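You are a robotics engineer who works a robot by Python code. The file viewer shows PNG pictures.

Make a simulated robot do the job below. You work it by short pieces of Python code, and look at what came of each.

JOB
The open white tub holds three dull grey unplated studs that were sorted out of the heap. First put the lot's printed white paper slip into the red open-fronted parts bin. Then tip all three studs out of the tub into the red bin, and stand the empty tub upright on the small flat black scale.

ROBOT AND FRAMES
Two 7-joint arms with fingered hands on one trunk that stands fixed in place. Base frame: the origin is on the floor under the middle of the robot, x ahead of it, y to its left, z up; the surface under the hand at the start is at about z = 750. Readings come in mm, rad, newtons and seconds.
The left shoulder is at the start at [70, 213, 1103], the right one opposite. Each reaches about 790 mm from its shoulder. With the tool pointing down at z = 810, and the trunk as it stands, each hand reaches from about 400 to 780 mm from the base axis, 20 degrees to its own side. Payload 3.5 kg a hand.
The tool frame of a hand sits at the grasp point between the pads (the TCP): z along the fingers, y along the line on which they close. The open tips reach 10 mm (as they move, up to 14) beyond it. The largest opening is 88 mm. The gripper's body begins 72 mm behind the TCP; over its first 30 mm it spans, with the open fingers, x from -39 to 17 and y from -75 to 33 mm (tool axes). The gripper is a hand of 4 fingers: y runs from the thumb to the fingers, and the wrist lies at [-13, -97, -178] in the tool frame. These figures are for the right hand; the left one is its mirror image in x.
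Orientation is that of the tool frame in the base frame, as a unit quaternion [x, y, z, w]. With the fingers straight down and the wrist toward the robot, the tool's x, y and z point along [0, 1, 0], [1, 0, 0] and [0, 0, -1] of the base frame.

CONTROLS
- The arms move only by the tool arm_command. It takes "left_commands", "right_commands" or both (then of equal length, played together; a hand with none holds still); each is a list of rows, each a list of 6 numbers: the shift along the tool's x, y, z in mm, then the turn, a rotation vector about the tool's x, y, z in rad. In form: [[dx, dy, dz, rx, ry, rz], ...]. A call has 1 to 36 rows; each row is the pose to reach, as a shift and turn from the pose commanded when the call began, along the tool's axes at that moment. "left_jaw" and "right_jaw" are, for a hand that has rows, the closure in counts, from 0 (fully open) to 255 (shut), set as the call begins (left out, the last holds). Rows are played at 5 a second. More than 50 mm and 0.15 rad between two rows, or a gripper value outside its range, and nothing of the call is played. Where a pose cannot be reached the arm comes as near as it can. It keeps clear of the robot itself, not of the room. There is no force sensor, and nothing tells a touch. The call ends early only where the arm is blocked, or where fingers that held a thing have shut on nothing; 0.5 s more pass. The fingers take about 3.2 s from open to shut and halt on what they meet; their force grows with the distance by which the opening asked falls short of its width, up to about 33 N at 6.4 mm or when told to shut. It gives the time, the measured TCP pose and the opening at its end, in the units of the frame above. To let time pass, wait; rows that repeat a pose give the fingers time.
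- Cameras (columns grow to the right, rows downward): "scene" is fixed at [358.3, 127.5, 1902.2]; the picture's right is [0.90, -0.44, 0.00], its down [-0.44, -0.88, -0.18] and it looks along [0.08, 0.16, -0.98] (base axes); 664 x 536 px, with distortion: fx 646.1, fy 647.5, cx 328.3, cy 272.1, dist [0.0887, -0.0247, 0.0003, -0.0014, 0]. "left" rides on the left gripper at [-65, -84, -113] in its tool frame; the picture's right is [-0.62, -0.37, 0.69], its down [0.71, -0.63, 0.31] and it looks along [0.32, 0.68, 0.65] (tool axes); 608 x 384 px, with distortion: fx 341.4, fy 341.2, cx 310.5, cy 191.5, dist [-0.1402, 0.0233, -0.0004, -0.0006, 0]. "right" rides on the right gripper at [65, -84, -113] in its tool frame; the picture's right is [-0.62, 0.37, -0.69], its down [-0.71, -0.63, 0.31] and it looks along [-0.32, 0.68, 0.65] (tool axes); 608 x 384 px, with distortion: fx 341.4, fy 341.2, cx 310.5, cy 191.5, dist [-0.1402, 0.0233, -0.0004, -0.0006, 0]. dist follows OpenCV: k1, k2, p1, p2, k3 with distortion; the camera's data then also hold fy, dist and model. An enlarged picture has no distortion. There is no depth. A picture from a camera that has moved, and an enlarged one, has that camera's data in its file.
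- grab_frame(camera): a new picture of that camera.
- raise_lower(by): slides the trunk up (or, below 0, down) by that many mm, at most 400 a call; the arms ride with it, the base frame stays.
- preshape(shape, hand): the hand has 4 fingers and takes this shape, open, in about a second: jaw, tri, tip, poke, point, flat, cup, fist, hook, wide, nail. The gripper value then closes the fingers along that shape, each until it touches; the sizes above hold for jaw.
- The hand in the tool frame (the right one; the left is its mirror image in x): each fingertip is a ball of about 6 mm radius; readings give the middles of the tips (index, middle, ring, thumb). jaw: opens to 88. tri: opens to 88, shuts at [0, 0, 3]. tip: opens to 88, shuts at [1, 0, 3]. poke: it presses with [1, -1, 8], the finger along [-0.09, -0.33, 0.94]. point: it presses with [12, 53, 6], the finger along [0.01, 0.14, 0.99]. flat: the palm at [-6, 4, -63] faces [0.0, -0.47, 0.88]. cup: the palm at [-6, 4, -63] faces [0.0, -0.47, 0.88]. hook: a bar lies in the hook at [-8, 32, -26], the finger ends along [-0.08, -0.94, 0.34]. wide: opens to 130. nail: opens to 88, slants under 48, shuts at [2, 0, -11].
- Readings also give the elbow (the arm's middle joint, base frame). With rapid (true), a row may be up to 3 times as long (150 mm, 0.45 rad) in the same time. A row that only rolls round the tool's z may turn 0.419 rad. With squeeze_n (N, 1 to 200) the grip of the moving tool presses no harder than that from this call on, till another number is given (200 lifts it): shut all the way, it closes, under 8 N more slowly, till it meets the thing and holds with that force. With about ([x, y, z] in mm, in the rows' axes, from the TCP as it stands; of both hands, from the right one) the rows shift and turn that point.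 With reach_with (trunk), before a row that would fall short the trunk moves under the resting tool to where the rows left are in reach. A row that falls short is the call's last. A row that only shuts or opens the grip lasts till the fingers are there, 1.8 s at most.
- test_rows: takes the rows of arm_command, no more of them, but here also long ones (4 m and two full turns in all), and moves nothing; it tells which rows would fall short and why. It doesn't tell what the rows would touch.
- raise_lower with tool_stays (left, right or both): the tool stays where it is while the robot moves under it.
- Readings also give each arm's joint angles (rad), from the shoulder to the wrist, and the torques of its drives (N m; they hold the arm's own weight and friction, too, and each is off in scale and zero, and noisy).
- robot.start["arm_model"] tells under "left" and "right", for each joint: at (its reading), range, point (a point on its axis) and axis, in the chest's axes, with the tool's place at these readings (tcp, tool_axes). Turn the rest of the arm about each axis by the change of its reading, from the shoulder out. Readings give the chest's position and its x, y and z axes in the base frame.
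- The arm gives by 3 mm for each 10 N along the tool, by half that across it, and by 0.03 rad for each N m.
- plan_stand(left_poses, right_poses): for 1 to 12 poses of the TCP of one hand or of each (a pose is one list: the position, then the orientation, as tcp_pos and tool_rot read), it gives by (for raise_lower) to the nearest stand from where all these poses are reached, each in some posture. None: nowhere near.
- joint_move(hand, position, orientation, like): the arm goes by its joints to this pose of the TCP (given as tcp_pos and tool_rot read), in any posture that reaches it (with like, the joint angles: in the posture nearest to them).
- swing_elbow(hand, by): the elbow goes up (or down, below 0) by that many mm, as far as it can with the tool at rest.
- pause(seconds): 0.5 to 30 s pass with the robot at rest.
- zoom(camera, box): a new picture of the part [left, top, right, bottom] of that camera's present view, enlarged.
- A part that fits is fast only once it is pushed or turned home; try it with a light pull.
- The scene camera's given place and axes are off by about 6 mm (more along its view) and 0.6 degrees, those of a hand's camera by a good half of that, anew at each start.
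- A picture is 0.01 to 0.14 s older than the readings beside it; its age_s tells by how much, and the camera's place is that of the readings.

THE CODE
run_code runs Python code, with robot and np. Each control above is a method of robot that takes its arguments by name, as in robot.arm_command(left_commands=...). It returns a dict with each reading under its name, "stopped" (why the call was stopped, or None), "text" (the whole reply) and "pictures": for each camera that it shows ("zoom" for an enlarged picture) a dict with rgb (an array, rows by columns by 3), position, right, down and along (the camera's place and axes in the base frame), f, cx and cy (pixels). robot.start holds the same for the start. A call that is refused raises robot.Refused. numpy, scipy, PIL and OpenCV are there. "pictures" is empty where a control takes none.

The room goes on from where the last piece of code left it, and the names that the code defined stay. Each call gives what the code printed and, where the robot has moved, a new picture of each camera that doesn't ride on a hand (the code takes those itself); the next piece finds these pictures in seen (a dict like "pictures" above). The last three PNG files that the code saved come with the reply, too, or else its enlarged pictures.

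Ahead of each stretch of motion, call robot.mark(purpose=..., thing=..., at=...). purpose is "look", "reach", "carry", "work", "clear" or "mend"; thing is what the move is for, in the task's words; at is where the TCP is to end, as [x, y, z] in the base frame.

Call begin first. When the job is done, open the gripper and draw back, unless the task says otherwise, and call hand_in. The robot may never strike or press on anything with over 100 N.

Request:
begin()

```text
The code runs in /workdir/runs/start0.
clock: 0.0
left_tcp_pos: [322.0, 425.8, 1150.9]
left_tool_rot: [0.707, 0.707, -0.001, -0.001]
left_opening: 87.7
left_shape: jaw
left_fingertips: [[-5.1, 48.8, 2.0], [8.1, 49.9, 3.1], [23.6, 49.4, 0.4], [0.0, -50.5, 1.1]]
left_joint angles: [2.962, -0.126, -1.403, 1.984, -1.178, -0.642, -0.356]
left_joint torques: [4.2, -3.96, -1.25, -5.01, -0.32, 0.41, 0.02]
left_elbow: [129.5, 204.7, 1394.8]
right_tcp_pos: [398.6, 74.8, 1199.4]
right_tool_rot: [0.707, 0.707, -0.001, 0.0]
right_opening: 87.8
right_shape: jaw
right_fingertips: [[5.1, 48.7, 3.3], [-9.6, 49.4, 3.0], [-23.2, 49.7, -1.0], [0.4, -50.7, 0.2]]
right_joint angles: [2.962, -0.14, 1.129, 1.482, 1.075, -0.78, 0.082]
right_joint torques: [6.03, 7.07, 0.29, -4.79, 0.06, 0.35, 0.04]
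right_elbow: [134.8, -147.1, 1384.9]
trunk travel left (down, up): [-666.0, 174.0]
chest position: [1.9, 0.6, 1101.6]
chest axes: [[1.0, 0.0, -0.0016], [0.0, 1.0, -0.0014], [0.0016, 0.0014, 1.0]]
at 0 s; pictures: scene
```

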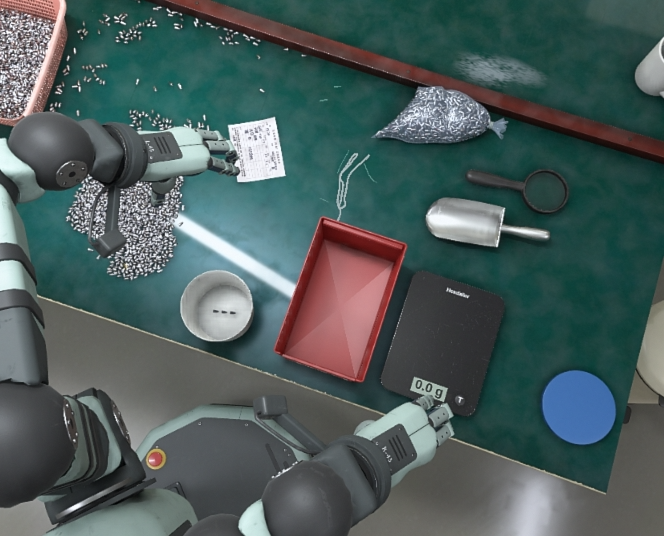

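```python
print(robot.start.keys())
for k,v in robot.start.items():
    if k not in('pictures','text'): print(k,v)
p=robot.start['pictures']['scene']
print({k:v for k,v in p.items() if k!='rgb'})
from PIL import Image
z1=robot.zoom(camera='scene',box=[160,250,280,360])
z2=robot.zoom(camera='scene',box=[200,95,310,205])
z3=robot.zoom(camera='scene',box=[260,200,520,430])
print(z1['text'])
print({k:v for k,v in z1['pictures']['zoom'].items() if k!='rgb'}, z1['pictures']['zoom']['rgb'].shape)
```

```text
dict_keys(['stopped', 'text', 'clock', 'left_tcp_pos', 'left_tool_rot', 'left_opening', 'left_shape', 'left_fingertips', 'left_joint angles', 'left_joint torques', 'left_elbow', 'right_tcp_pos', 'right_tool_rot', 'right_opening', 'right_shape', 'right_fingertips', 'right_joint angles', 'right_joint torques', 'right_elbow', 'trunk travel left (down, up)', 'chest position', 'chest axes', 'pictures', 'arm_model'])
stopped None
clock 0.0
left_tcp_pos [322.0, 425.8, 1150.9]
left_tool_rot [0.707, 0.707, -0.001, -0.001]
left_opening 87.7
left_shape jaw
left_fingertips [[-5.1, 48.8, 2.0], [8.1, 49.9, 3.1], [23.6, 49.4, 0.4], [0.0, -50.5, 1.1]]
left_joint angles [2.962, -0.126, -1.403, 1.984, -1.178, -0.642, -0.356]
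left_joint torques [4.2, -3.96, -1.25, -5.01, -0.32, 0.41, 0.02]
left_elbow [129.5, 204.7, 1394.8]
right_tcp_pos [398.6, 74.8, 1199.4]
right_tool_rot [0.707, 0.707, -0.001, 0.0]
right_opening 87.8
right_shape jaw
right_fingertips [[5.1, 48.7, 3.3], [-9.6, 49.4, 3.0], [-23.2, 49.7, -1.0], [0.4, -50.7, 0.2]]
right_joint angles [2.962, -0.14, 1.129, 1.482, 1.075, -0.78, 0.082]
right_joint torques [6.03, 7.07, 0.29, -4.79, 0.06, 0.35, 0.04]
right_elbow [134.8, -147.1, 1384.9]
trunk travel left (down, up) [-666.0, 174.0]
chest position [1.9, 0.6, 1101.6]
chest axes [[1.0, 0.0, -0.0016], [0.0, 1.0, -0.0014], [0.0016, 0.0014, 1.0]]
arm_model {'left': {'at': [2.96165, -0.12619, -1.40272, 1.98514, -1.17775, -0.64298, -0.35675], 'range': [[-1.15192, 2.96706], [-0.40143, 2.56563], [-2.56563, 2.56563], [0.03491, 2.51327], [-1.46608, 1.46608], [-2.00713, 2.00713], [-3.00197, 3.00197]], 'point': [[68.2, 143.9, 0.5], [68.2, 211.4, 0.6], [83.8, 200.1, 87.0], [125.5, 202.1, 291.3], [154.5, 419.9, 250.2], [221.9, 435.0, 228.6], [255.1, 435.1, 184.8]], 'axis': [[0.0, -1.0, -0.0014], [-0.9841, -0.0002, 0.1774], [-0.176, 0.1271, -0.9762], [-0.9665, 0.1658, 0.1958], [0.2362, 0.2773, 0.9313], [0.2778, -0.9377, 0.2087], [-0.6036, -0.0013, 0.7973]], 'slides': [False, False, False, False, False, False, False], 'tcp': [319.1, 422.7, 51.0], 'tool_axes': [[0.0006, 1.0, 0.0022], [1.0, -0.0007, 0.0022], [0.0022, 0.0022, -1.0]]}, 'right': {'at': [2.96165, -0.13893, 1.12923, 1.48178, 1.0746, -0.78069, 0.08255], 'range': [[-1.15192, 2.96706], [-0.40143, 2.56563], [-2.56563, 2.56563], [0.03491, 2.51327], [-1.46608, 1.46608], [-2.00713, 2.00713], [-3.00197, 3.00197]], 'point': [[68.2, -146.9, 0.1], [68.2, -214.4, 0.0], [83.8, -202.3, 86.3], [131.6, -148.1, 281.9], [227.0, 54.0, 286.1], [298.4, 58.2, 275.8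], [331.6, 58.3, 231.9]], 'axis': [[0.0, -1.0, -0.0014], [0.9842, 0.0002, -0.1773], [0.1756, 0.137, 0.9749], [-0.9002, 0.4231, 0.1027], [-0.1395, -0.0569, -0.9886], [0.0659, -0.9967, 0.0481], [0.6037, 0.0015, -0.7972]], 'slides': [False, False, False, False, False, False, False], 'tcp': [395.7, 71.1, 98.2], 'tool_axes': [[-0.0002, 1.0, 0.0017], [1.0, 0.0002, 0.0023], [0.0023, 0.0017, -1.0]]}}
{'position': array([ 358.3,  127.5, 1902.2]), 'right': array([ 0.8959, -0.4443,  0.    ]), 'down': array([-0.4371, -0.8813, -0.1796]), 'along': array([ 0.0798,  0.1609, -0.9837]), 'f': 646.1, 'cx': 328.3, 'cy': 272.1, 'fy': 647.5, 'dist': array([ 0.0887, -0.0247,  0.0003, -0.0014,  0.    ]), 'model': 'radial', 'age_s': 0.137}
4.89 times; it has an f, cx and cy of its own
{'position': array([ 358.3,  127.5, 1902.2]), 'right': array([ 0.8959, -0.4443,  0.    ]), 'down': array([-0.4371, -0.8813, -0.1796]), 'along': array([ 0.0798,  0.1609, -0.9837]), 'f': 3162.1, 'cx': 858.8, 'cy': 107.9, 'age_s': 0.137} (536, 664, 3)
at 0 s; pictures: 002_zoom.png, 003_zoom.png, 004_zoom.png
```

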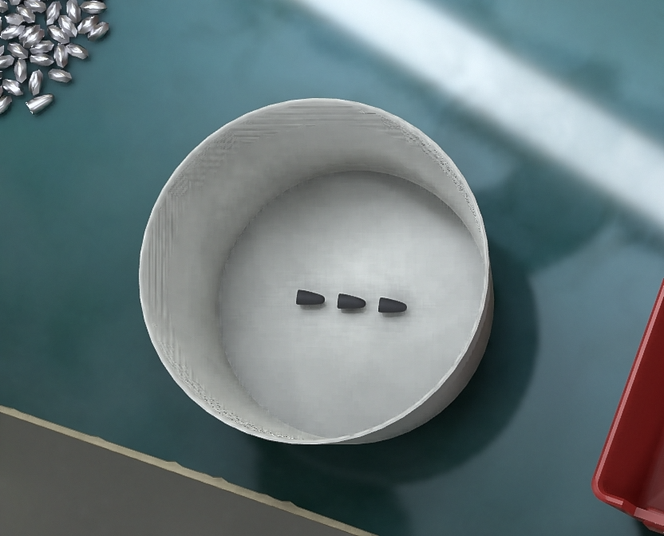

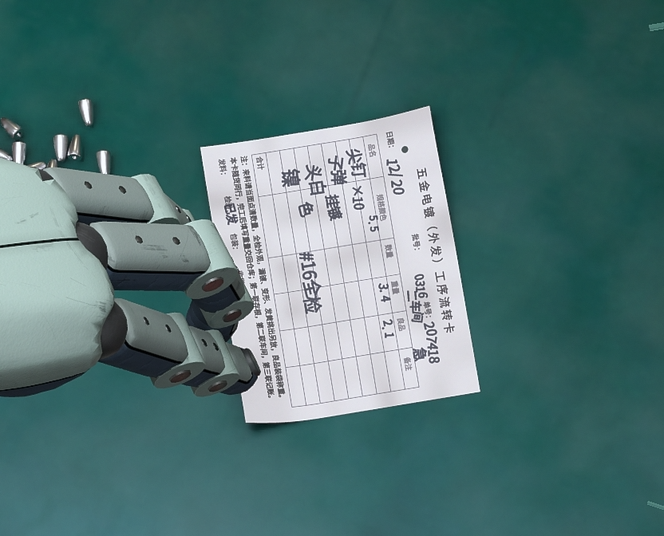

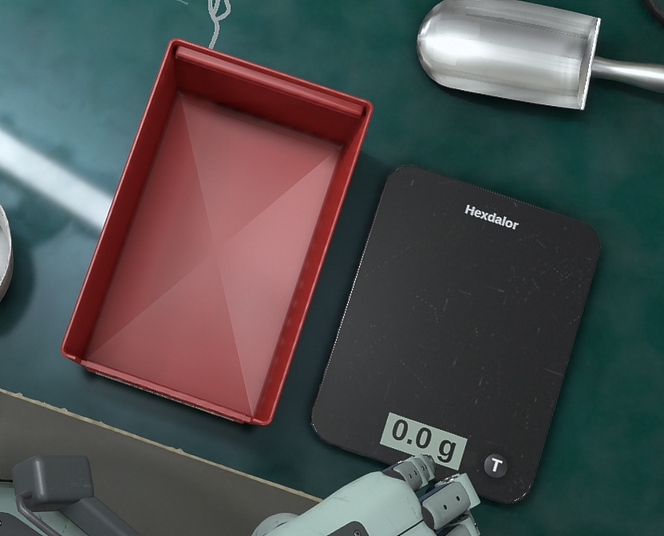

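```python
import cv2
from scipy.spatial.transform import Rotation as R, Slerp
def ray(p,u,v):
    K=np.array([[p['f'],0,p['cx']],[0,p.get('fy',p['f']),p['cy']],[0,0,1.]])
    d=p.get('dist',None)
    if d is None: x,y=(u-p['cx'])/p['f'],(v-p['cy'])/p.get('fy',p['f'])
    else: x,y=cv2.undistortPoints(np.array([[[u,v]]],float),K,np.array(d,float))[0,0]
    r=x*np.array(p['right'])+y*np.array(p['down'])+np.array(p['along'])
    return np.array(p['position'],float),r/np.linalg.norm(r)
def onz(p,u,v,z):
    o,r=ray(p,u,v); return o+r*(z-o[2])/r[2]
def proj(p,X):
    X=np.atleast_2d(np.array(X,float))-np.array(p['position'])
    x=X@np.array(p['right']);y=X@np.array(p['down']);z=X@np.array(p['along'])
    x=x/z;y=y/z
    d=p.get('dist',None)
    if d is not None:
        k1,k2,p1,p2,k3=d; r2=x*x+y*y; s=1+k1*r2+k2*r2*r2+k3*r2**3
        x,y=x*s+2*p1*x*y+p2*(r2+2*x*x), y*s+p1*(r2+2*y*y)+2*p2*x*y
    return np.c_[p['f']*x+p['cx'],p.get('fy',p['f'])*y+p['cy']]
def tri(obs):
    A=np.zeros((3,3));b=np.zeros(3);rs=[]
    for p,u,v in obs:
        o,r=ray(p,u,v);M=np.eye(3)-np.outer(r,r);A+=M;b+=M@o;rs.append((o,M))
    X=np.linalg.solve(A,b)
    return X,[round(float(np.linalg.norm(M@(X-o))),1) for o,M in rs]
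np.set_printoptions(precision=1,suppress=True)
S0=robot.start['pictures']['scene']
Z1,Z2,Z3=[z['pictures']['zoom'] for z in(z1,z2,z3)]
print('slip',[onz(Z2,*q,750) for q in[(201,147),(429,106),(480,391),(246,423)]])
print('tub bottom',[onz(Z1,*q,752) for q in[(217,305),(355,171),(351,302)]])
for z in (800,820,840): print('tub rim',z,[onz(Z1,*q,z) for q in[(139,275),(489,265),(320,98),(310,443)]])
print('bin floor',[onz(Z3,*q,752) for q in[(178,92),(341,146),(255,415),(86,358)]])
print('bin rim',[onz(Z3,*q,820) for q in[(171,38),(374,102),(271,426),(61,352)]])
print('scale',[onz(Z3,*q,765) for q in[(395,162),(606,228),(528,508),(307,437),(495,466)]])
print('table edge',[onz(S0,*q,750) for q in[(40,296),(380,411),(606,491),(662,270)]])
L0=robot.grab_frame(camera='left')['pictures']['left'];R0=robot.grab_frame(camera='right')['pictures']['right']
Image.fromarray(L0['rgb']).resize((1216,768),Image.LANCZOS).save('l.png');Image.fromarray(R0['rgb']).resize((1216,768),Image.LANCZOS).save('r.png')
Image.fromarray(S0['rgb']).resize((1328,1072),Image.LANCZOS).save('s.png')
```

```text
slip [array([407.7, 650.5, 750. ]), array([493.4, 626.6, 750. ]), array([461.3, 514.6, 750. ]), array([376.6, 542.5, 750. ])]
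tub bottom [array([208.8, 354.3, 752. ]), array([274.8, 376.9, 752. ]), array([253.2, 333.5, 752. ])]
tub rim 800 [array([194.9, 366.6, 800. ]), array([306.5, 315.2, 800. ]), array([278.2, 395.9, 800. ]), array([224.2, 286.5, 800. ])]
tub rim 820 [array([197.9, 362.3, 820. ]), array([307.4, 311.8, 820. ]), array([279.6, 391. , 820. ]), array([226.6, 283.6, 820. ])]
tub rim 840 [array([200.8, 357.9, 840. ]), array([308.3, 308.4, 840. ]), array([281.1, 386.1, 840. ]), array([229.1, 280.7, 840. ])]
bin floor [array([471.2, 373.5, 752. ]), array([565.1, 279.1, 752. ]), array([412.8, 125.4, 752. ]), array([317.8, 219.9, 752. ])]
bin rim [array([478. , 397.8, 820. ]), array([589.6, 288.5, 820. ]), array([416.3, 113.7, 820. ]), array([306.2, 226.1, 820. ])]
scale [array([594., 248., 765.]), array([713.4, 132.1, 765. ]), array([561. , -23.4, 765. ]), array([439.4,  94. , 765. ]), array([553.8,  13.9, 765. ])]
table edge [array([-24.2, 504.2, 750. ]), array([423.6,  56.8, 750. ]), array([ 703.3, -223.1,  750. ]), array([985.7,  55.5, 750. ])]
at 0 s; pictures: l.png, r.png, s.png
```

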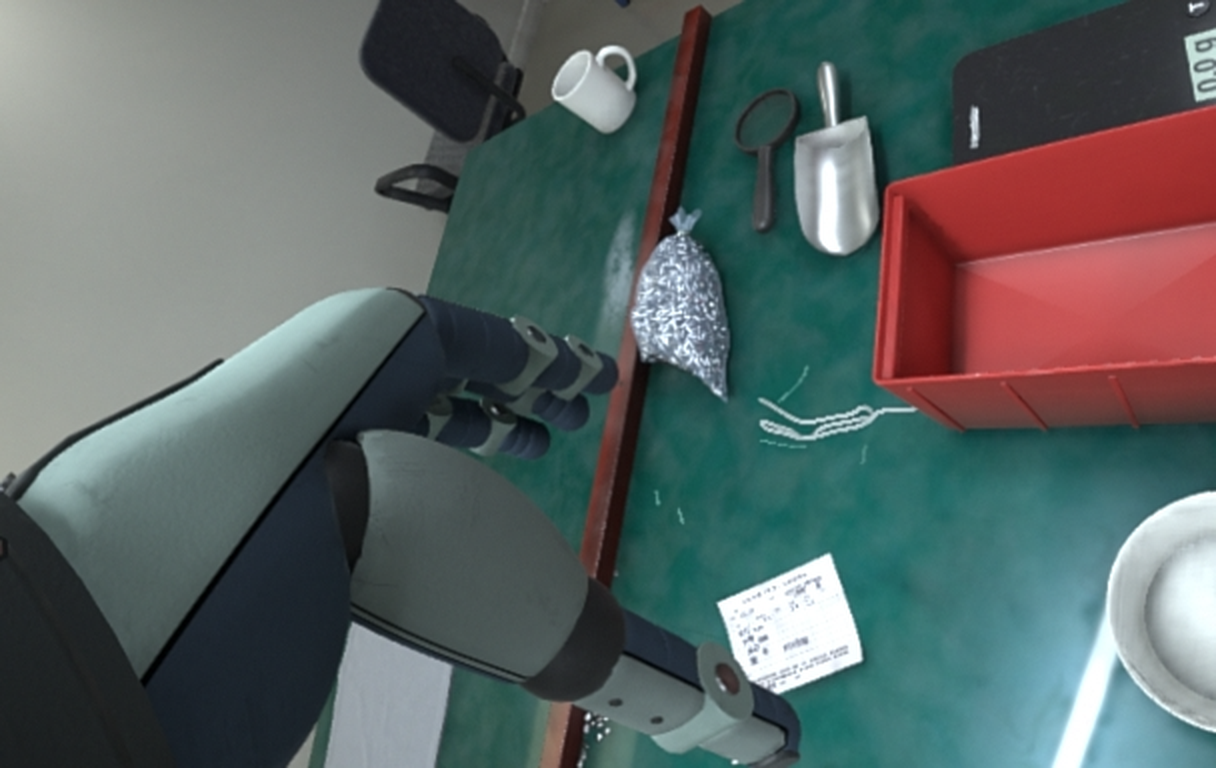

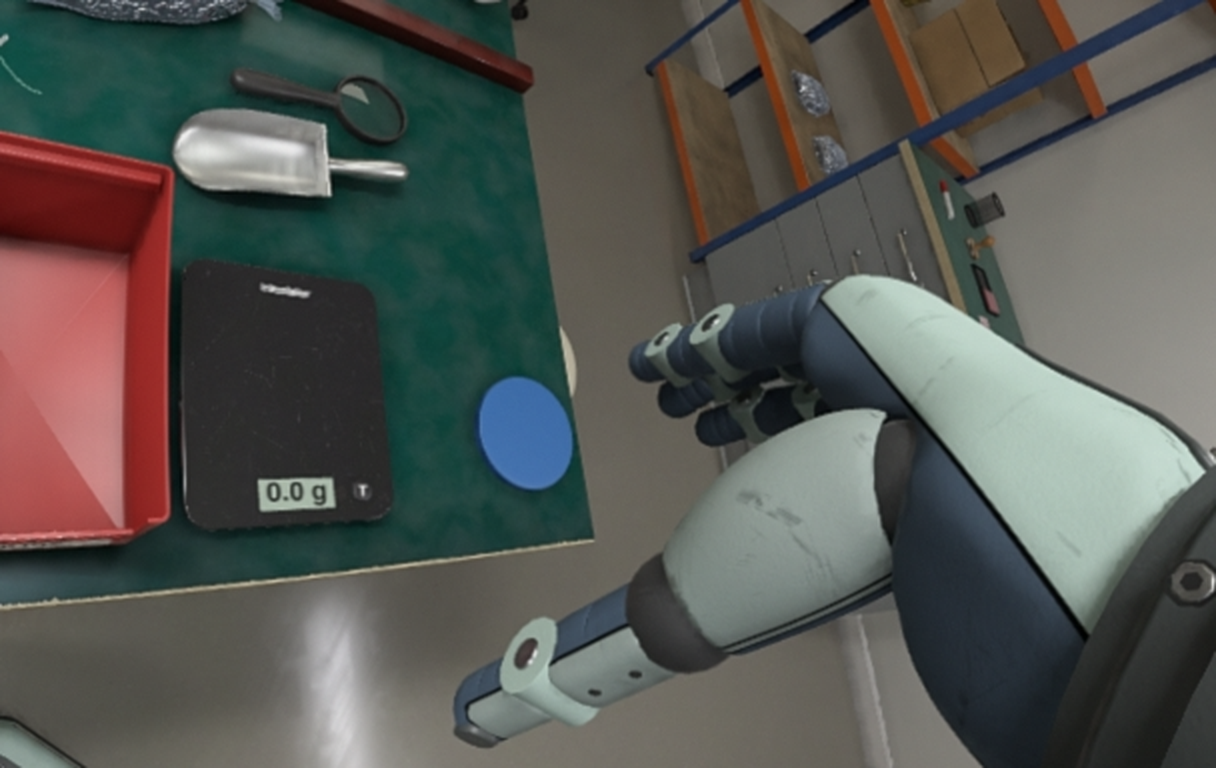

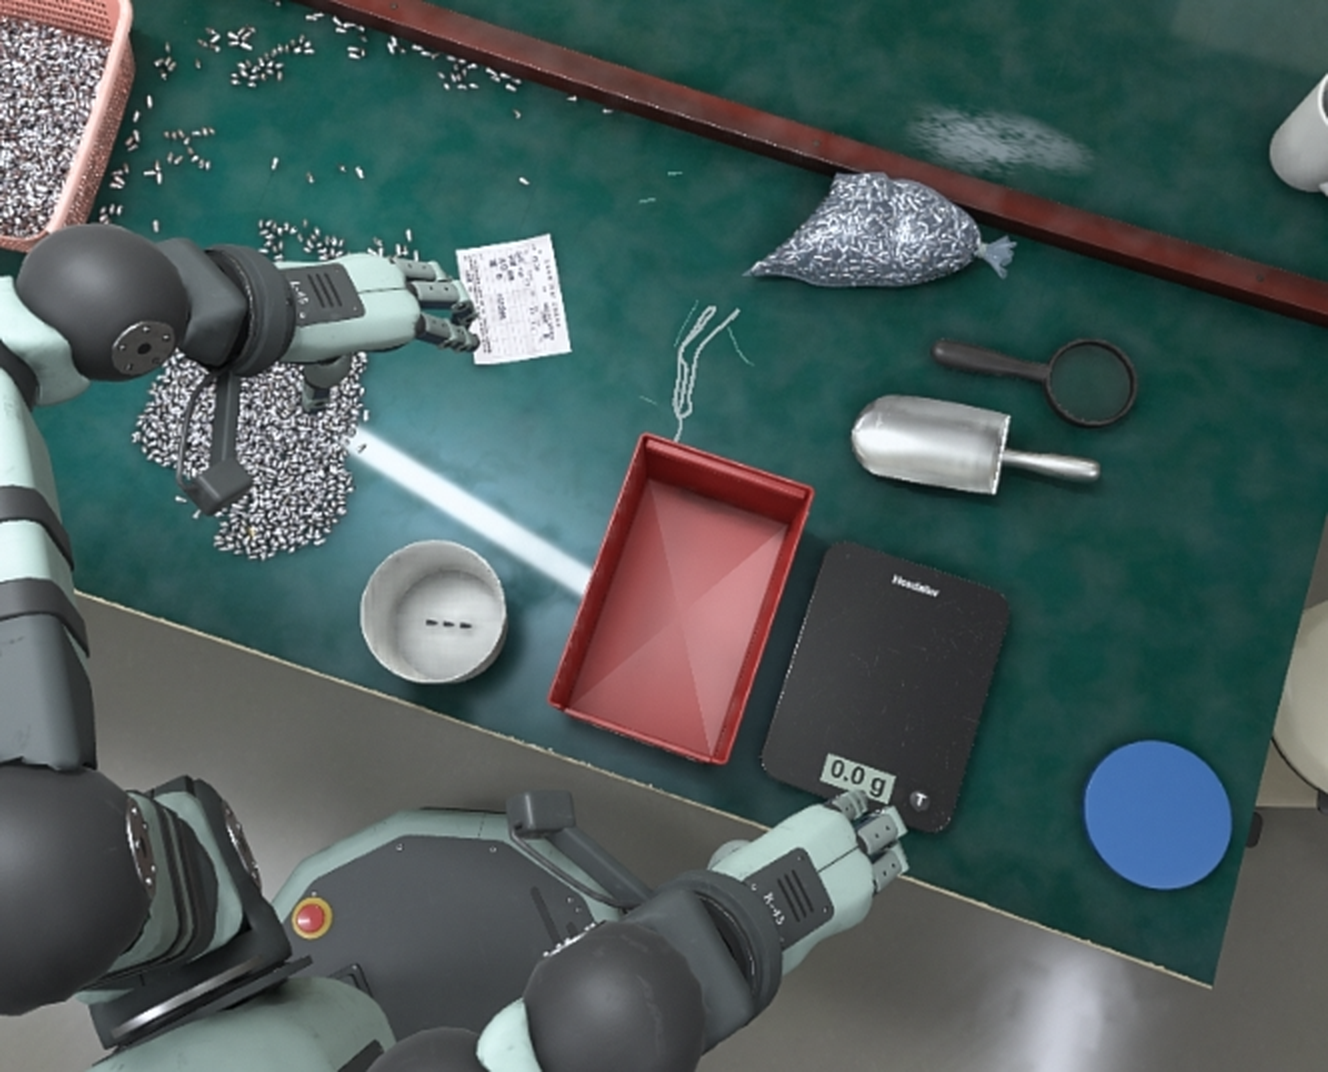

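```python
def zoom(cam,box):
    return robot.zoom(camera=cam,box=box)['pictures']['zoom']
LZ1=zoom('left',[345,265,450,355])
LZ2=zoom('left',[420,40,608,230])
LZ3=zoom('left',[520,230,608,384])
```

```text
at 0 s; pictures: 007_zoom.png, 008_zoom.png, 009_zoom.png
```

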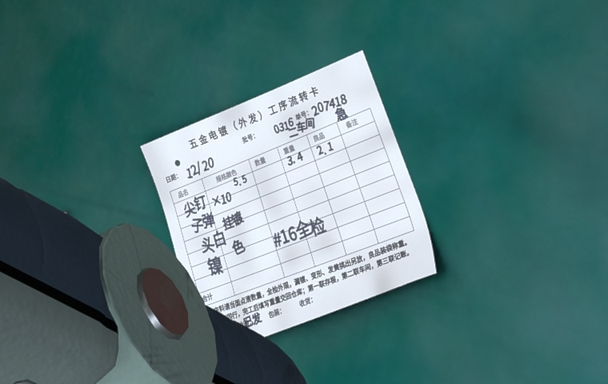

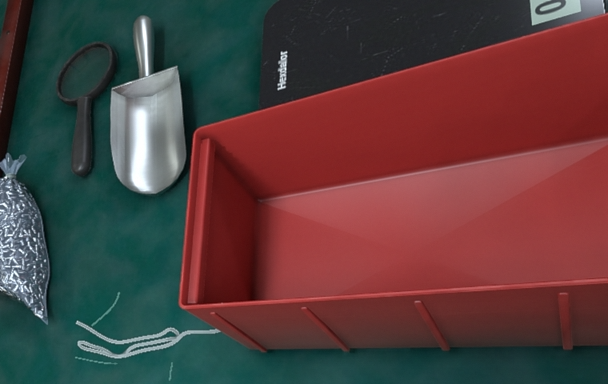

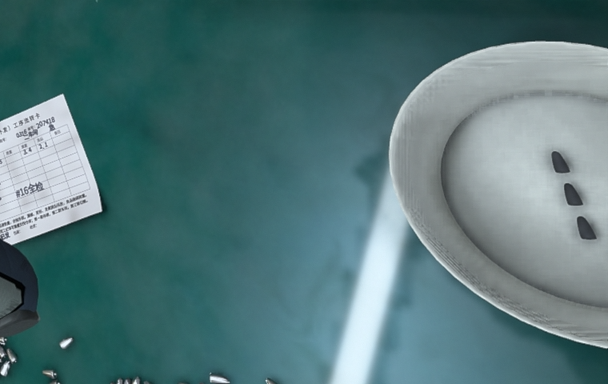

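```python
print('B',tri([(Z2,429,106),(LZ1,140,146)]))
print('C',tri([(Z2,480,391),(LZ1,362,51)]))
print('D',tri([(Z2,246,423),(LZ1,437,273)]))
print('dot',tri([(Z2,405,149),(LZ1,177,162)]))
print('tbl corner',tri([(Z2,292,407),(LZ1,414,231)]),tri([(Z2,424,389),(LZ1,372,108)]))
for a,b in[((310,298),(586,228)),((351,302),(573,194)),((392,305),(560,162))]: print('stud',tri([(Z1,*a),(LZ3,*b)]))
print('bin far-left rim',tri([(Z3,172,40),(LZ2,181,308)]))
print('bin far-right rim',tri([(Z3,373,103),(LZ2,194,130),(R0,172/2,168/2)]))
print('bin far-right floor',tri([(Z3,341,146),(LZ2,258,200),(R0,128/2,254/2)]))
print('bin near-right floor',tri([(Z3,255,415),(R0,124/2,528/2)]))
print('bin near-right rim',tri([(Z3,270,424),(R0,168/2,519/2)]))
print('T',tri([(Z3,495,466),(R0,362/2,491/2),(L0,1197/2,8/2)]))
print('logo',tri([(Z3,492,217),(R0,285/2,291/2),(LZ2,283,70)]))
print('table corner',tri([(S0,606.5,493),(R0,594/2,541/2)]))
print(L0['position'],R0['position'])
SZ1=zoom('scene',[220,155,270,195])
LZ4=zoom('left',[395,305,445,345])
RZ1=zoom('right',[0,180,140,310])
```

```text
B (array([491.3, 631.6, 754.9]), [6.8, 6.8])
C (array([462.7, 525.9, 737.6]), [6.8, 6.8])
D (array([376.1, 549.1, 750.7]), [6.5, 6.5])
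dot (array([476.1, 621.6, 750.5]), [6.6, 6.6])
tbl corner (array([394.7, 550.1, 742.8]), [6.6, 6.6]) (array([443.9, 537.9, 733.6]), [7.1, 7.1])
stud (array([238. , 352. , 703.2]), [3.0, 3.0])
stud (array([251.9, 343. , 707.7]), [3.2, 3.2])
stud (array([265.6, 334.7, 710.6]), [3.2, 3.2])
bin far-left rim (array([475.9, 393. , 857.3]), [6.2, 6.2])
bin far-right rim (array([582.2, 288.9, 866.4]), [8.2, 5.1, 6.1])
bin far-right floor (array([570.2, 288.1, 748. ]), [9.3, 5.5, 6.8])
bin near-right floor (array([409.1, 132.4, 828.7]), [6.9, 6.9])
bin near-right rim (array([412.4, 121.3, 902.3]), [5.2, 5.2])
T (array([562. ,  19. , 752.2]), [8.8, 7.7, 2.6])
logo (array([646.2, 186.4, 756.6]), [9.0, 7.1, 4.2])
table corner (array([ 709.6, -223.6,  739.9]), [7.0, 7.0])
[ 238.9  360.5 1263.7] [ 316.3  139.5 1313.3]
at 0 s; pictures: 010_zoom.png, 011_zoom.png, 012_zoom.png
```

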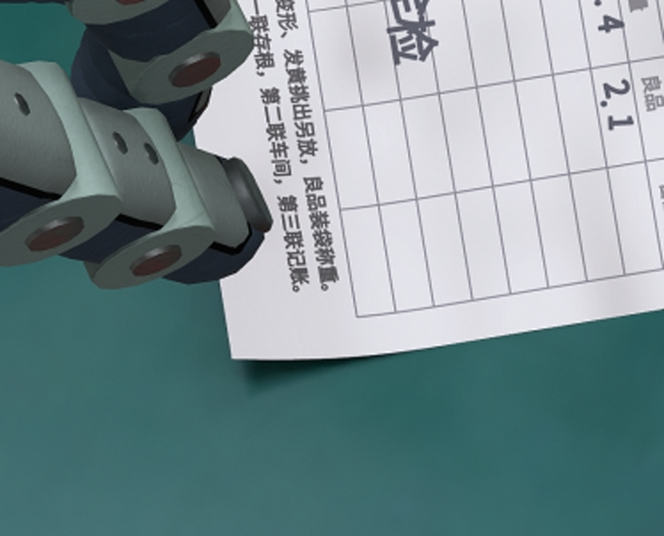

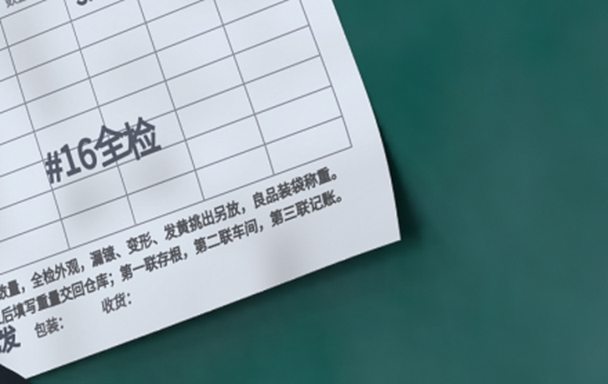

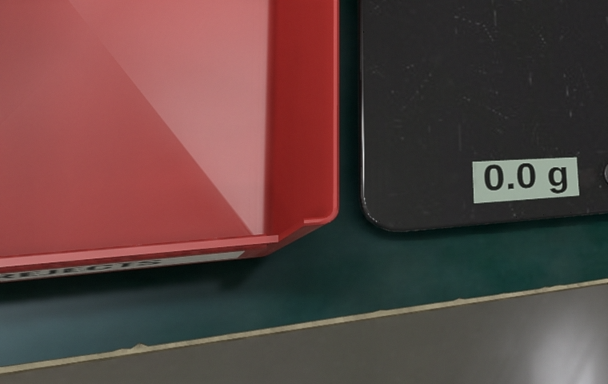

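```python
def zoom_at(cam,base,X,half):
    u,v=proj(base,X)[0]
    H,W=base['rgb'].shape[:2]
    hh=half*H/W
    box=[max(0,u-half),max(0,v-hh),min(W,u+half),min(H,v+hh)]
    return zoom(cam,[int(round(b)) for b in box])
def ortho(p,c,half,res,z):
    n=int(2*half/res)
    xs=c[0]-half+res*np.arange(n); ys=c[1]+half-res*np.arange(n)
    X,Y=np.meshgrid(xs,ys)
    uv=proj(p,np.c_[X.ravel(),Y.ravel(),np.full(X.size,z)]).astype(np.float32)
    return cv2.remap(p['rgb'],uv[:,0].reshape(n,n),uv[:,1].reshape(n,n),cv2.INTER_CUBIC)
cs=[435,583,750]
a=zoom_at('scene',S0,cs,55); b=zoom_at('left',L0,cs,65)
SZs,LZs=a,b
Image.fromarray(np.hstack([ortho(a,cs,85,0.25,750),ortho(b,cs,85,0.25,750)])).save('o1.png')
c2=[580,480,750]
a=zoom_at('scene',S0,c2,110); b=zoom_at('left',L0,c2,120)
SZt,LZt=a,b
Image.fromarray(np.hstack([ortho(a,c2,170,0.5,750),ortho(b,c2,170,0.5,750)])).save('o2.png')
g=cv2.cvtColor(SZs['rgb'],cv2.COLOR_RGB2GRAY).astype(float)
Image.fromarray(np.clip((g-190)*5,0,255).astype(np.uint8)).resize((1328,1072)).save('o3.png')
```

```text
at 0 s; pictures: o1.png, o2.png, o3.png
```

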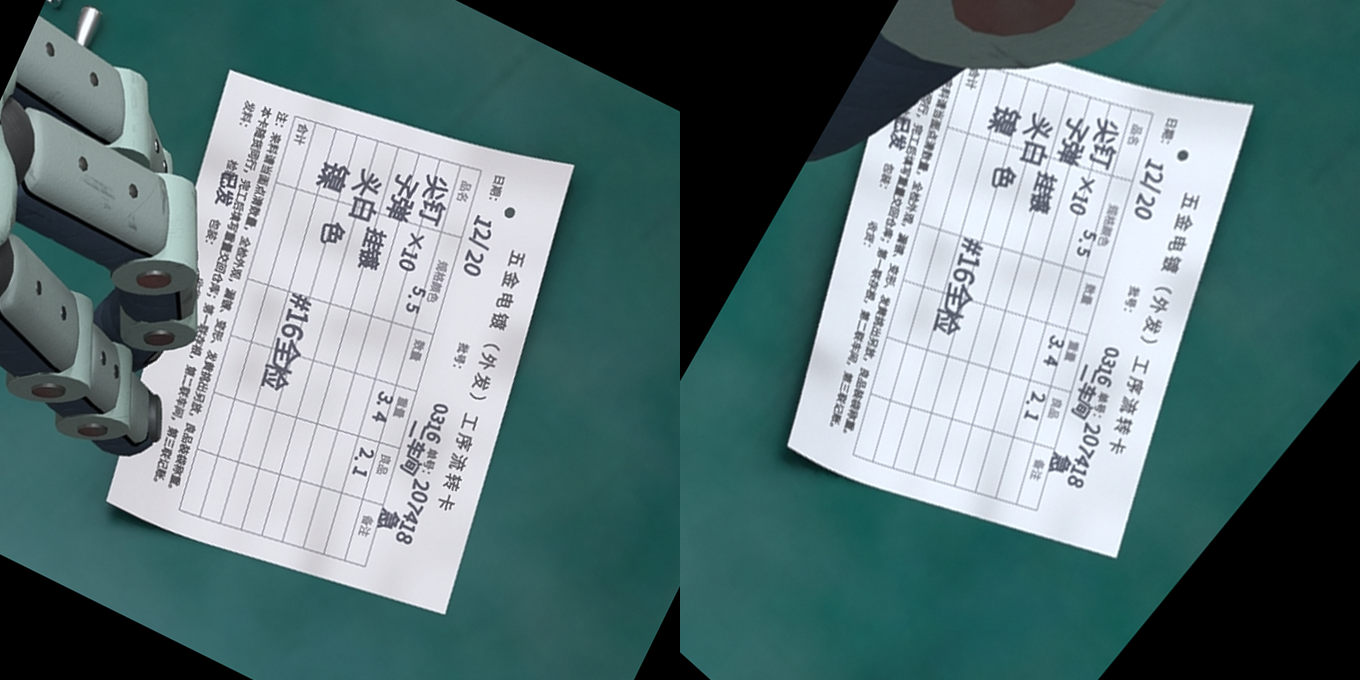

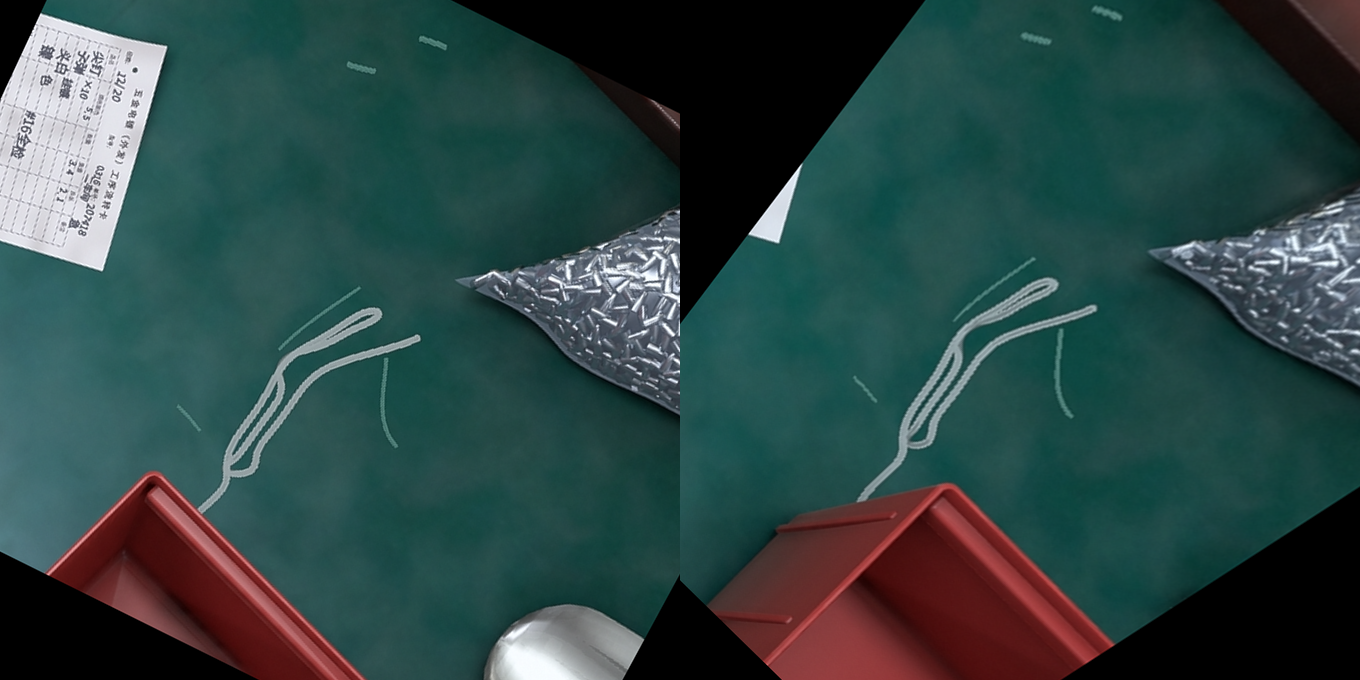

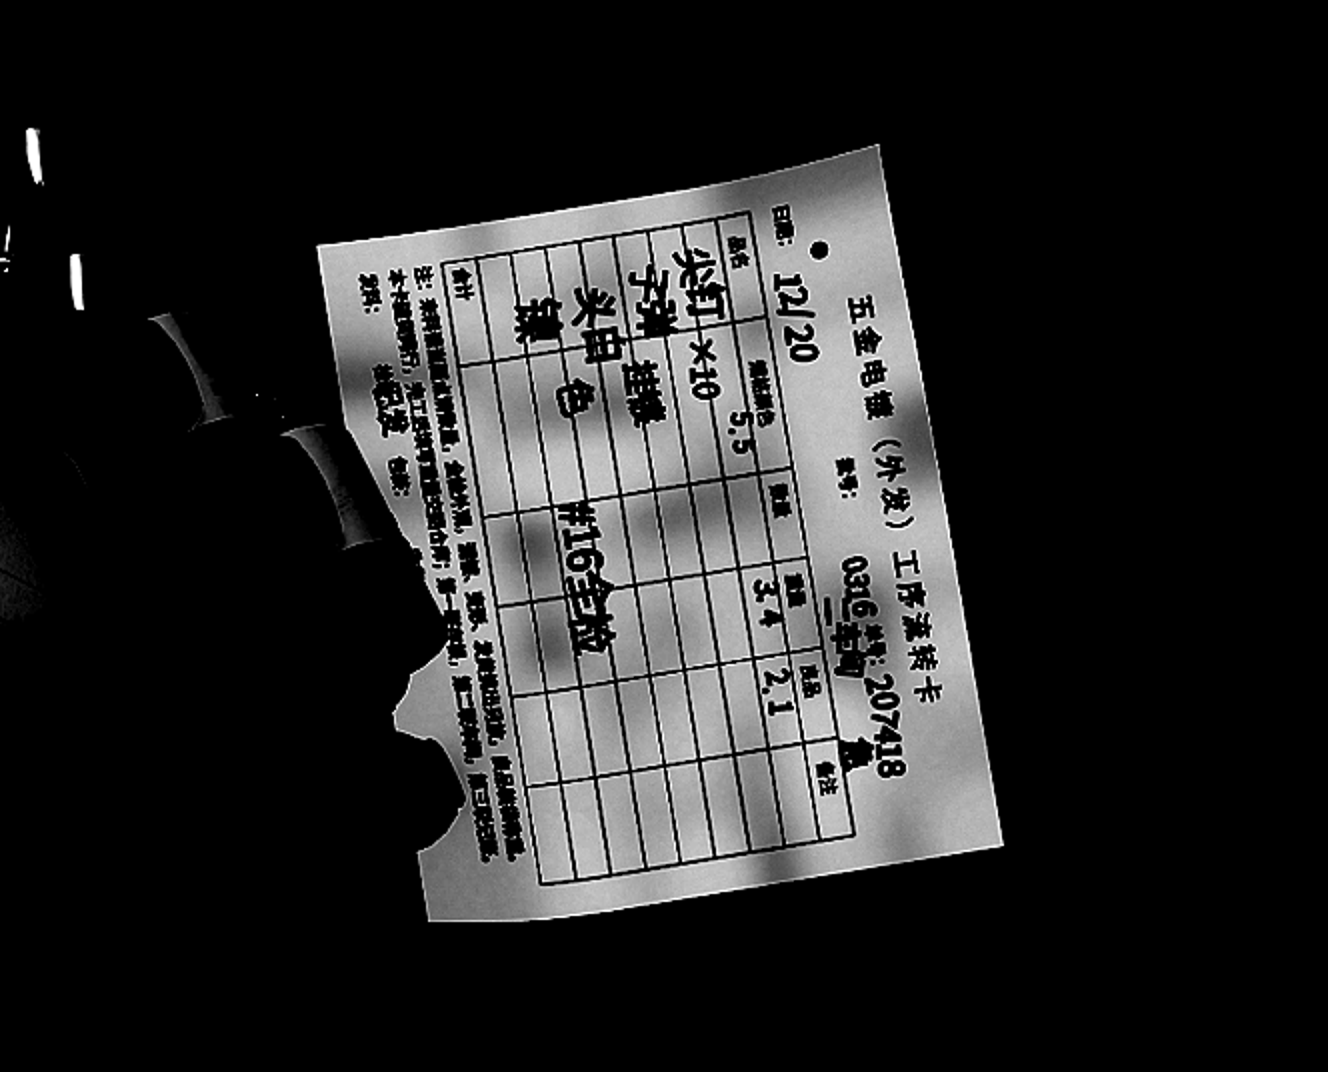

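```python
from scipy.optimize import least_squares
def gray(a): return cv2.cvtColor(a,cv2.COLOR_RGB2GRAY).astype(np.float32)
def match(pa,pb,c,half=15,res=0.25,search=22,cb=None):
    cb=c if cb is None else cb
    A=gray(ortho(pa,c,half,res,c[2]));B=gray(ortho(pb,cb,half+search,res,c[2]))
    f=lambda I: cv2.GaussianBlur(I,(0,0),1.5)-cv2.GaussianBlur(I,(0,0),16)
    m=cv2.matchTemplate(f(B),f(A),cv2.TM_CCOEFF_NORMED)
    _,s,_,(x,y)=cv2.minMaxLoc(m)
    d=np.array([x*res-search,-(y*res-search),0])
    return np.array(cb)+d,s
feat={ # name:(pos in scene estimate, plane, cams)
 'txt1':(np.array([421,584,750.]),'t','l'),
 'txt2':(np.array([445,555,750.]),'t','l'),
 'txt3':(np.array([447,612,750.]),'t','l'),
 'str1':(np.array([595,486,750.]),'t','l'),
 'str2':(np.array([532,423,750.]),'t','l'),
 'dash1':(np.array([590.5,616,750.]),'t','l'),
 'dash2':(np.array([626.5,628.5,750.]),'t','l'),
 'scuff':(onz(S0,500,70,750),'t','l'),
 'str3':(np.array([604,435,750.]),'t','lr'),
 'logo':(onz(Z3,492,217,768),'s','lr'),
 'disp':(onz(Z3,402,432,768),'s','lr'),
 'T':(onz(Z3,495,466,768),'s','r'),
 'stud':(onz(Z1,351,302,755),'u','l'),
}
OBS=[]  # (name, cam, pic, uv)
base={'l':('left',L0),'r':('right',R0)}
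for n,(c,pl,cams) in feat.items():
    a=zoom_at('scene',S0,c,55)
    OBS.append((n,'scene',a,proj(a,c)[0]))
    for k in cams:
        cam,b0=base[k]
        b=zoom_at(cam,b0,c+[-2,14,0],55)
        X,s=match(a,b,c,half=40 if n=='scuff' else (22 if n in('stud','logo') else 13),search=14,cb=c+[-2,14,0])
        print(n,cam,X-c,round(s,2))
        if s>0.55: OBS.append((n,cam,b,proj(b,X)[0]))
a=zoom_at('scene',S0,[703,-223,750],55);b=zoom_at('right',R0,[703,-210,750],55)
TCs,TCr=a,b
Image.fromarray(np.hstack([ortho(a,[703,-220],60,0.25,750),ortho(b,[703,-220],60,0.25,750)])).save('o1.png')
```

```text
txt1 left [-2.2 14.   0. ] 0.96
txt2 left [-2.2 14.   0. ] 0.96
txt3 left [-2.2 14.   0. ] 0.98
str1 left [-2.2 15.   0. ] 0.96
str2 left [-2.  14.5  0. ] 0.95
dash1 left [-2.8 14.8  0. ] 0.98
dash2 left [-3.2 15.   0. ] 0.97
scuff left [-6.2 16.5  0. ] 0.83
str3 left [-3.  15.2  0. ] 0.98
str3 right [ 8.5 12.5  0. ] 0.98
logo left [-3.2 16.8  0. ] 0.97
logo right [ 8.2 11.8  0. ] 0.99
disp left [-1.5 17.   0. ] 0.96
disp right [ 8.2 11.5  0. ] 0.98
T right [ 9.  11.8  0. ] 0.97
stud left [ 0.  13.8  0. ] 0.68
at 0 s; pictures: o1.png
```

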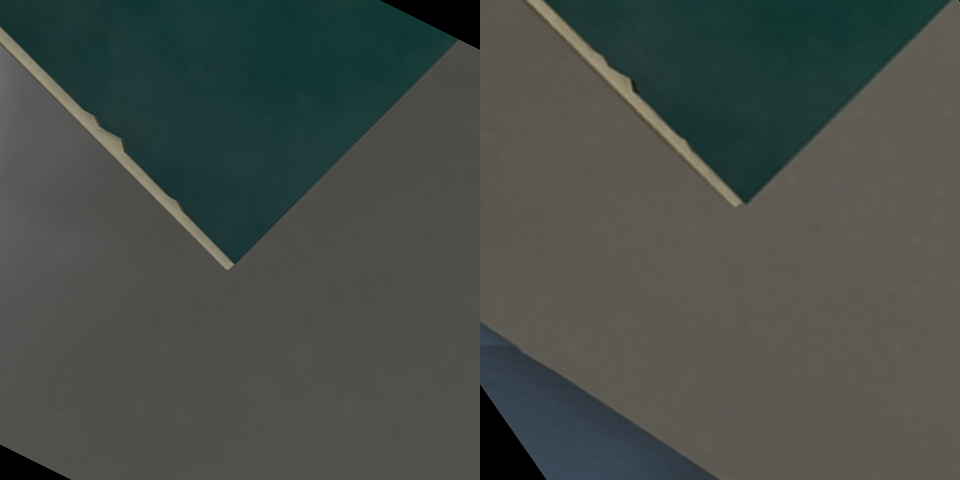

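```python
def o2w(c,half,res,u,v,z): return np.array([c[0]-half+res*u,c[1]+half-res*v,z])
feat['tc']=(np.array([703,-223,750.]),'t','r')
OBS.append(('tc','scene',TCs,proj(TCs,o2w([703,-220],60,.25,235,264,750))[0]))
OBS.append(('tc','right',TCr,proj(TCr,o2w([703,-220],60,.25,265,203,750))[0]))
def corr(p,e):
    M=np.c_[p['right'],p['down'],p['along']]
    M2=M@R.from_rotvec(e[3:]).as_matrix()
    q=dict(p);q['position']=np.array(p['position'])+M@e[:3];q['right'],q['down'],q['along']=M2.T
    return q
CI={'scene':0,'left':1,'right':2}
def BA(zs=3.0,verbose=True):
    names=[n for n in feat if sum(o[0]==n for o in OBS)>1]
    def unpack(x):
        E=x[:18].reshape(3,6);zt,zsc=x[18:20];P=x[20:].reshape(-1,3);return E,zt,zsc,P
    def res(x):
        E,zt,zsc,P=unpack(x);r=[]
        r+=list(E[0]/np.r_[3.5,3.5,6,[np.radians(.4)]*3])
        for i in(1,2): r+=list(E[i]/np.r_[2,2,3,[np.radians(.22)]*3])
        r.append((zt-750)/zs)
        for n,X in zip(names,P):
            pl=feat[n][1]
            r.append((X[2]-zt)/0.4 if pl=='t' else (X[2]-zsc)/0.7 if pl=='s' else (X[2]-zt-5)/2 if pl=='u' else 0)
        for n,cam,p,uv in OBS:
            if n in names:
                r+=list((proj(corr(p,E[CI[cam]]),P[names.index(n)])[0]-uv)/p['f']/(0.0003 if cam=='scene' else 0.0008))
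        return np.array(r)
    x0=np.r_[np.zeros(18),750,768,np.concatenate([feat[n][0] for n in names])]
    s=least_squares(res,x0,x_scale='jac',loss='soft_l1',f_scale=2.5)
    E,zt,zsc,P=unpack(s.x);sd=np.sqrt(np.diag(np.linalg.inv(s.jac.T@s.jac)))
    if verbose:
        for i in range(3): print(E[i,:3],np.degrees(E[i,3:]).round(2).tolist())
        print('zt',zt,sd[18],'zscale',zsc,sd[19],'cost',s.cost)
        for i,(n,X) in enumerate(zip(names,P)): print(n,X,X-feat[n][0],sd[20+3*i:23+3*i])
    return E,zt,zsc,dict(zip(names,P))
E,zt,zsc,PP=BA()
cS=lambda p:corr(p,E[0]);cL=lambda p:corr(p,E[1]);cR=lambda p:corr(p,E[2])
print('B',tri([(cS(Z2),429,106),(cL(LZ1),140,146)]))
print('C',tri([(cS(Z2),480,391),(cL(LZ1),362,51)]))
print('D',tri([(cS(Z2),246,423),(cL(LZ1),437,273)]))
print('A',onz(cS(Z2),201,147,zt))
print('bin far-left rim',tri([(cS(Z3),172,40),(cL(LZ2),181,308)]))
print('bin far-right rim',tri([(cS(Z3),373,103),(cL(LZ2),194,130),(cR(R0),172/2,168/2)]))
print('bin far-right floor',tri([(cS(Z3),341,146),(cL(LZ2),258,200),(cR(R0),128/2,254/2)]))
print('bin near-right rim',tri([(cS(Z3),270,424),(cR(RZ1),335,218)]))
print('bin lip',tri([(cS(Z3),250,421),(cR(RZ1),245,240)]))
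```

```text
[ 0.5 -0.4  2. ] [0.56, -0.1, -0.21]
[-0.9 -2.3 -0.4] [0.24, -0.07, -0.15]
[-1.5  0.5 -3.2] [-0.13, -0.01, -0.18]
zt 747.950686934672 2.776084720993622 zscale 766.3026362298398 2.967493338767559 cost 6.649469867638157
txt1 [424.2 597.2 747.9] [ 3.2 13.2 -2.1] [2.5 2.9 2.8]
txt2 [448.4 568.  747.9] [ 3.4 13.  -2.1] [2.5 2.8 2.8]
txt3 [450.3 625.5 747.9] [ 3.3 13.5 -2.1] [2.6 3.  2.8]
str1 [599.4 499.4 748. ] [ 4.4 13.4 -2. ] [2.9 2.6 2.8]
str2 [536.3 435.6 748. ] [ 4.3 12.6 -2. ] [2.7 2.4 2.8]
dash1 [594.6 630.3 748. ] [ 4.1 14.3 -2. ] [3.  3.1 2.8]
dash2 [630.7 643.2 747.9] [ 4.2 14.7 -2.1] [3.1 3.2 2.8]
scuff [922.6 534.8 747.9] [ 6.1 15.3 -2.1] [4.4 3.2 2.8]
str3 [608.4 448.2 747.9] [ 4.4 13.2 -2.1] [2.9 2.5 2.8]
logo [644.2 189.7 766.2] [ 4.8 12.1 -1.8] [3.  2.1 2.9]
disp [508.4  77.6 766.2] [ 4.8 11.4 -1.8] [2.6 2.1 3. ]
T [558.5  25.8 766.5] [ 5.2 11.6 -1.5] [2.7 2.3 3. ]
stud [257.3 344.  752.5] [ 3.8 11.1 -2.5] [2.2 2.  3.2]
tc [ 707.4 -213.   747.9] [ 4.4 10.  -2.1] [3.5 3.4 2.8]
B (array([496.2, 638. , 753.6]), [0.0, 0.0])
C (array([465.1, 528.3, 745.7]), [0.0, 0.0])
D (array([379.7, 553. , 753.7]), [0.0, 0.0])
A [410.7 664.1 748. ]
bin far-left rim (array([476.2, 395.1, 869. ]), [0.5, 0.5])
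bin far-right rim (array([581.6, 291.6, 870.9]), [0.1, 0.2, 0.2])
bin far-right floor (array([569.3, 290.7, 754.4]), [0.4, 0.6, 0.4])
bin near-right rim (array([418.2, 125.9, 863.9]), [0.1, 0.1])
bin lip (array([412.2, 138.7, 754. ]), [4.4, 4.4])
at 0 s; pictures: none, as the robot has not moved
```

```python
AM=robot.start['arm_model']
CH0=np.array(robot.start['chest position']);CHA=np.array(robot.start['chest axes']).T
def fk(hand,q,ch=None,full=False):
    m=AM[hand];ch=CH0 if ch is None else ch
    Rm=np.eye(3);t=np.zeros(3);pts=[]
    for i in range(7):
        a=np.array(m['axis'][i]);a=a/np.linalg.norm(a);p=np.array(m['point'][i])
        pts.append(Rm@p+t)
        Ri=cv2.Rodrigues(a*(q[i]-m['at'][i]))[0]
        t=t+Rm@(p-Ri@p);Rm=Rm@Ri
    P=ch+CHA@(Rm@np.array(m['tcp'])+t);T=CHA@Rm@np.array(m['tool_axes']).T
    if full: return P,T,ch+np.array(pts)@CHA.T
    return P,T
def ik(hand,P,T,q0,ch=None,wm=0.02,w0=0.05):
    rg=np.array(AM[hand]['range']);mid=rg.mean(1);hw=(rg[:,1]-rg[:,0])/2
    def f(q):
        p,t=fk(hand,q,ch)
        return np.r_[(p-P)/10,cv2.Rodrigues(t@T.T)[0].ravel()*20,wm*((q-mid)/hw)**3*3,w0*(q-q0)]
    s=least_squares(f,np.clip(q0,rg[:,0]+1e-3,rg[:,1]-1e-3),bounds=(rg[:,0],rg[:,1]))
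    return s.x,np.linalg.norm(s.fun[:3])*10,np.linalg.norm(s.fun[3:6])/20
def Rz(a): return R.from_euler('z',a,degrees=True).as_matrix()
def rot(ax,a): ax=np.array(ax,float);return R.from_rotvec(ax/np.linalg.norm(ax)*np.radians(a)).as_matrix()
T0=np.array([[0,1,0],[1,0,0],[0,0,-1.]]).T
def Tdown(az,pitch=0,roll=0): return Rz(az)@T0@rot([1,0,0],-pitch)@rot([0,1,0],roll)
print(Tdown(0,20))
# tub circles
def circ(P):
    P=np.array(P)[:,:2];A=np.c_[2*P,np.ones(len(P))];s=np.linalg.lstsq(A,(P**2).sum(1),rcond=None)[0]
    r=np.sqrt(s[2]+s[0]**2+s[1]**2);return s[:2],r,np.std(np.linalg.norm(P-s[:2],axis=1))
rimS=[(139,275),(490,265),(320,98),(310,443),(190,152),(440,146),(436,394),(190,395)]
rimL=[(390,150),(550,41),(430,76),(425,238),(500,306),(600,347),(600,47)]
for z in(820,830,835,840,850):
    print(z,circ([onz(cS(Z1),*q,z) for q in rimS]),circ([onz(cL(LZ3),*q,z) for q in rimL]),circ([onz(cS(Z1),*q,z) for q in rimS]+[onz(cL(LZ3),*q,z) for q in rimL]))
print('bottom',circ([onz(cS(Z1),*q,751) for q in[(217,305),(355,171),(260,207),(450,207),(250,396),(300,430)]]),circ([onz(cL(LZ3),*q,751) for q in[(441,170),(540,90),(470,110),(480,252),(550,292),(600,303)]]))
qL=np.array(robot.start['left_joint angles']);qR=np.array(robot.start['right_joint angles'])
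np.set_printoptions(precision=2,suppress=True)
for az in(20,37,50):
    q=qL.copy()
    for s in np.linspace(0,1,8):
        q,e1,e2=ik('left',np.array([322,426,1151])*(1-s)+s*np.array([390,560,760]),Tdown(az*s),q)
    print(az,q,e1,e2,fk('left',q,full=True)[2][3])
```

```text
[[ 0.   0.9  0.3]
 [ 1.   0.   0. ]
 [ 0.   0.3 -0.9]]
820 (array([256.8, 347.2]), np.float64(60.295869170486576), np.float64(0.3150220116456865)) (array([257.9, 342.5]), np.float64(61.37669130485748), np.float64(0.5459775548443969)) (array([258. , 345.1]), np.float64(60.53975385619796), np.float64(1.8080339573236528))
830 (array([257.8, 345.2]), np.float64(59.737743507144025), np.float64(0.31210602632799994)) (array([257.5, 342.9]), np.float64(59.998364981251406), np.float64(0.5337166261442643)) (array([258. , 344.2]), np.float64(59.653701010173876), np.float64(0.874093267171715))
835 (array([258.2, 344.2]), np.float64(59.45868067547272), np.float64(0.3106480336691658)) (array([257.3, 343.1]), np.float64(59.309201819450976), np.float64(0.5275861617941927)) (array([258. , 343.8]), np.float64(59.22407705198502), np.float64(0.6252510078079164))
840 (array([258.7, 343.2]), np.float64(59.17961784380135), np.float64(0.30919004101032055)) (array([257.1, 343.3]), np.float64(58.62003865764698), np.float64(0.5214556974441146)) (array([258. , 343.3]), np.float64(58.80349343497931), np.float64(0.7779673387313376))
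850 (array([259.7, 341.1]), np.float64(58.62149218045907), np.float64(0.30627405569266)) (array([256.8, 343.7]), np.float64(57.241712334041665), np.float64(0.5091947687439861)) (array([258.1, 342.3]), np.float64(57.98979124013882), np.float64(1.6738319256106589))
bottom (array([257.4, 343.6]), np.float64(49.61261336951132), np.float64(0.29051218810617757)) (array([258.7, 343.7]), np.float64(49.295760232720966), np.float64(0.5976922399071465))
20 [ 2.04  0.64 -0.8   1.67 -0.74  0.31 -0.4 ] 0.0004889169612953726 0.0 [ 278.59  405.76 1184.69]
37 [ 2.    0.49 -0.79  1.76 -0.54  0.43  0.01] 0.00035060086713027065 0.0 [ 306.15  369.44 1187.68]
50 [ 1.96  0.37 -0.77  1.8  -0.36  0.43  0.37] 0.0005145526323259596 0.0 [ 325.87  337.36 1183.94]
at 0 s; pictures: none, as the robot has not moved
```

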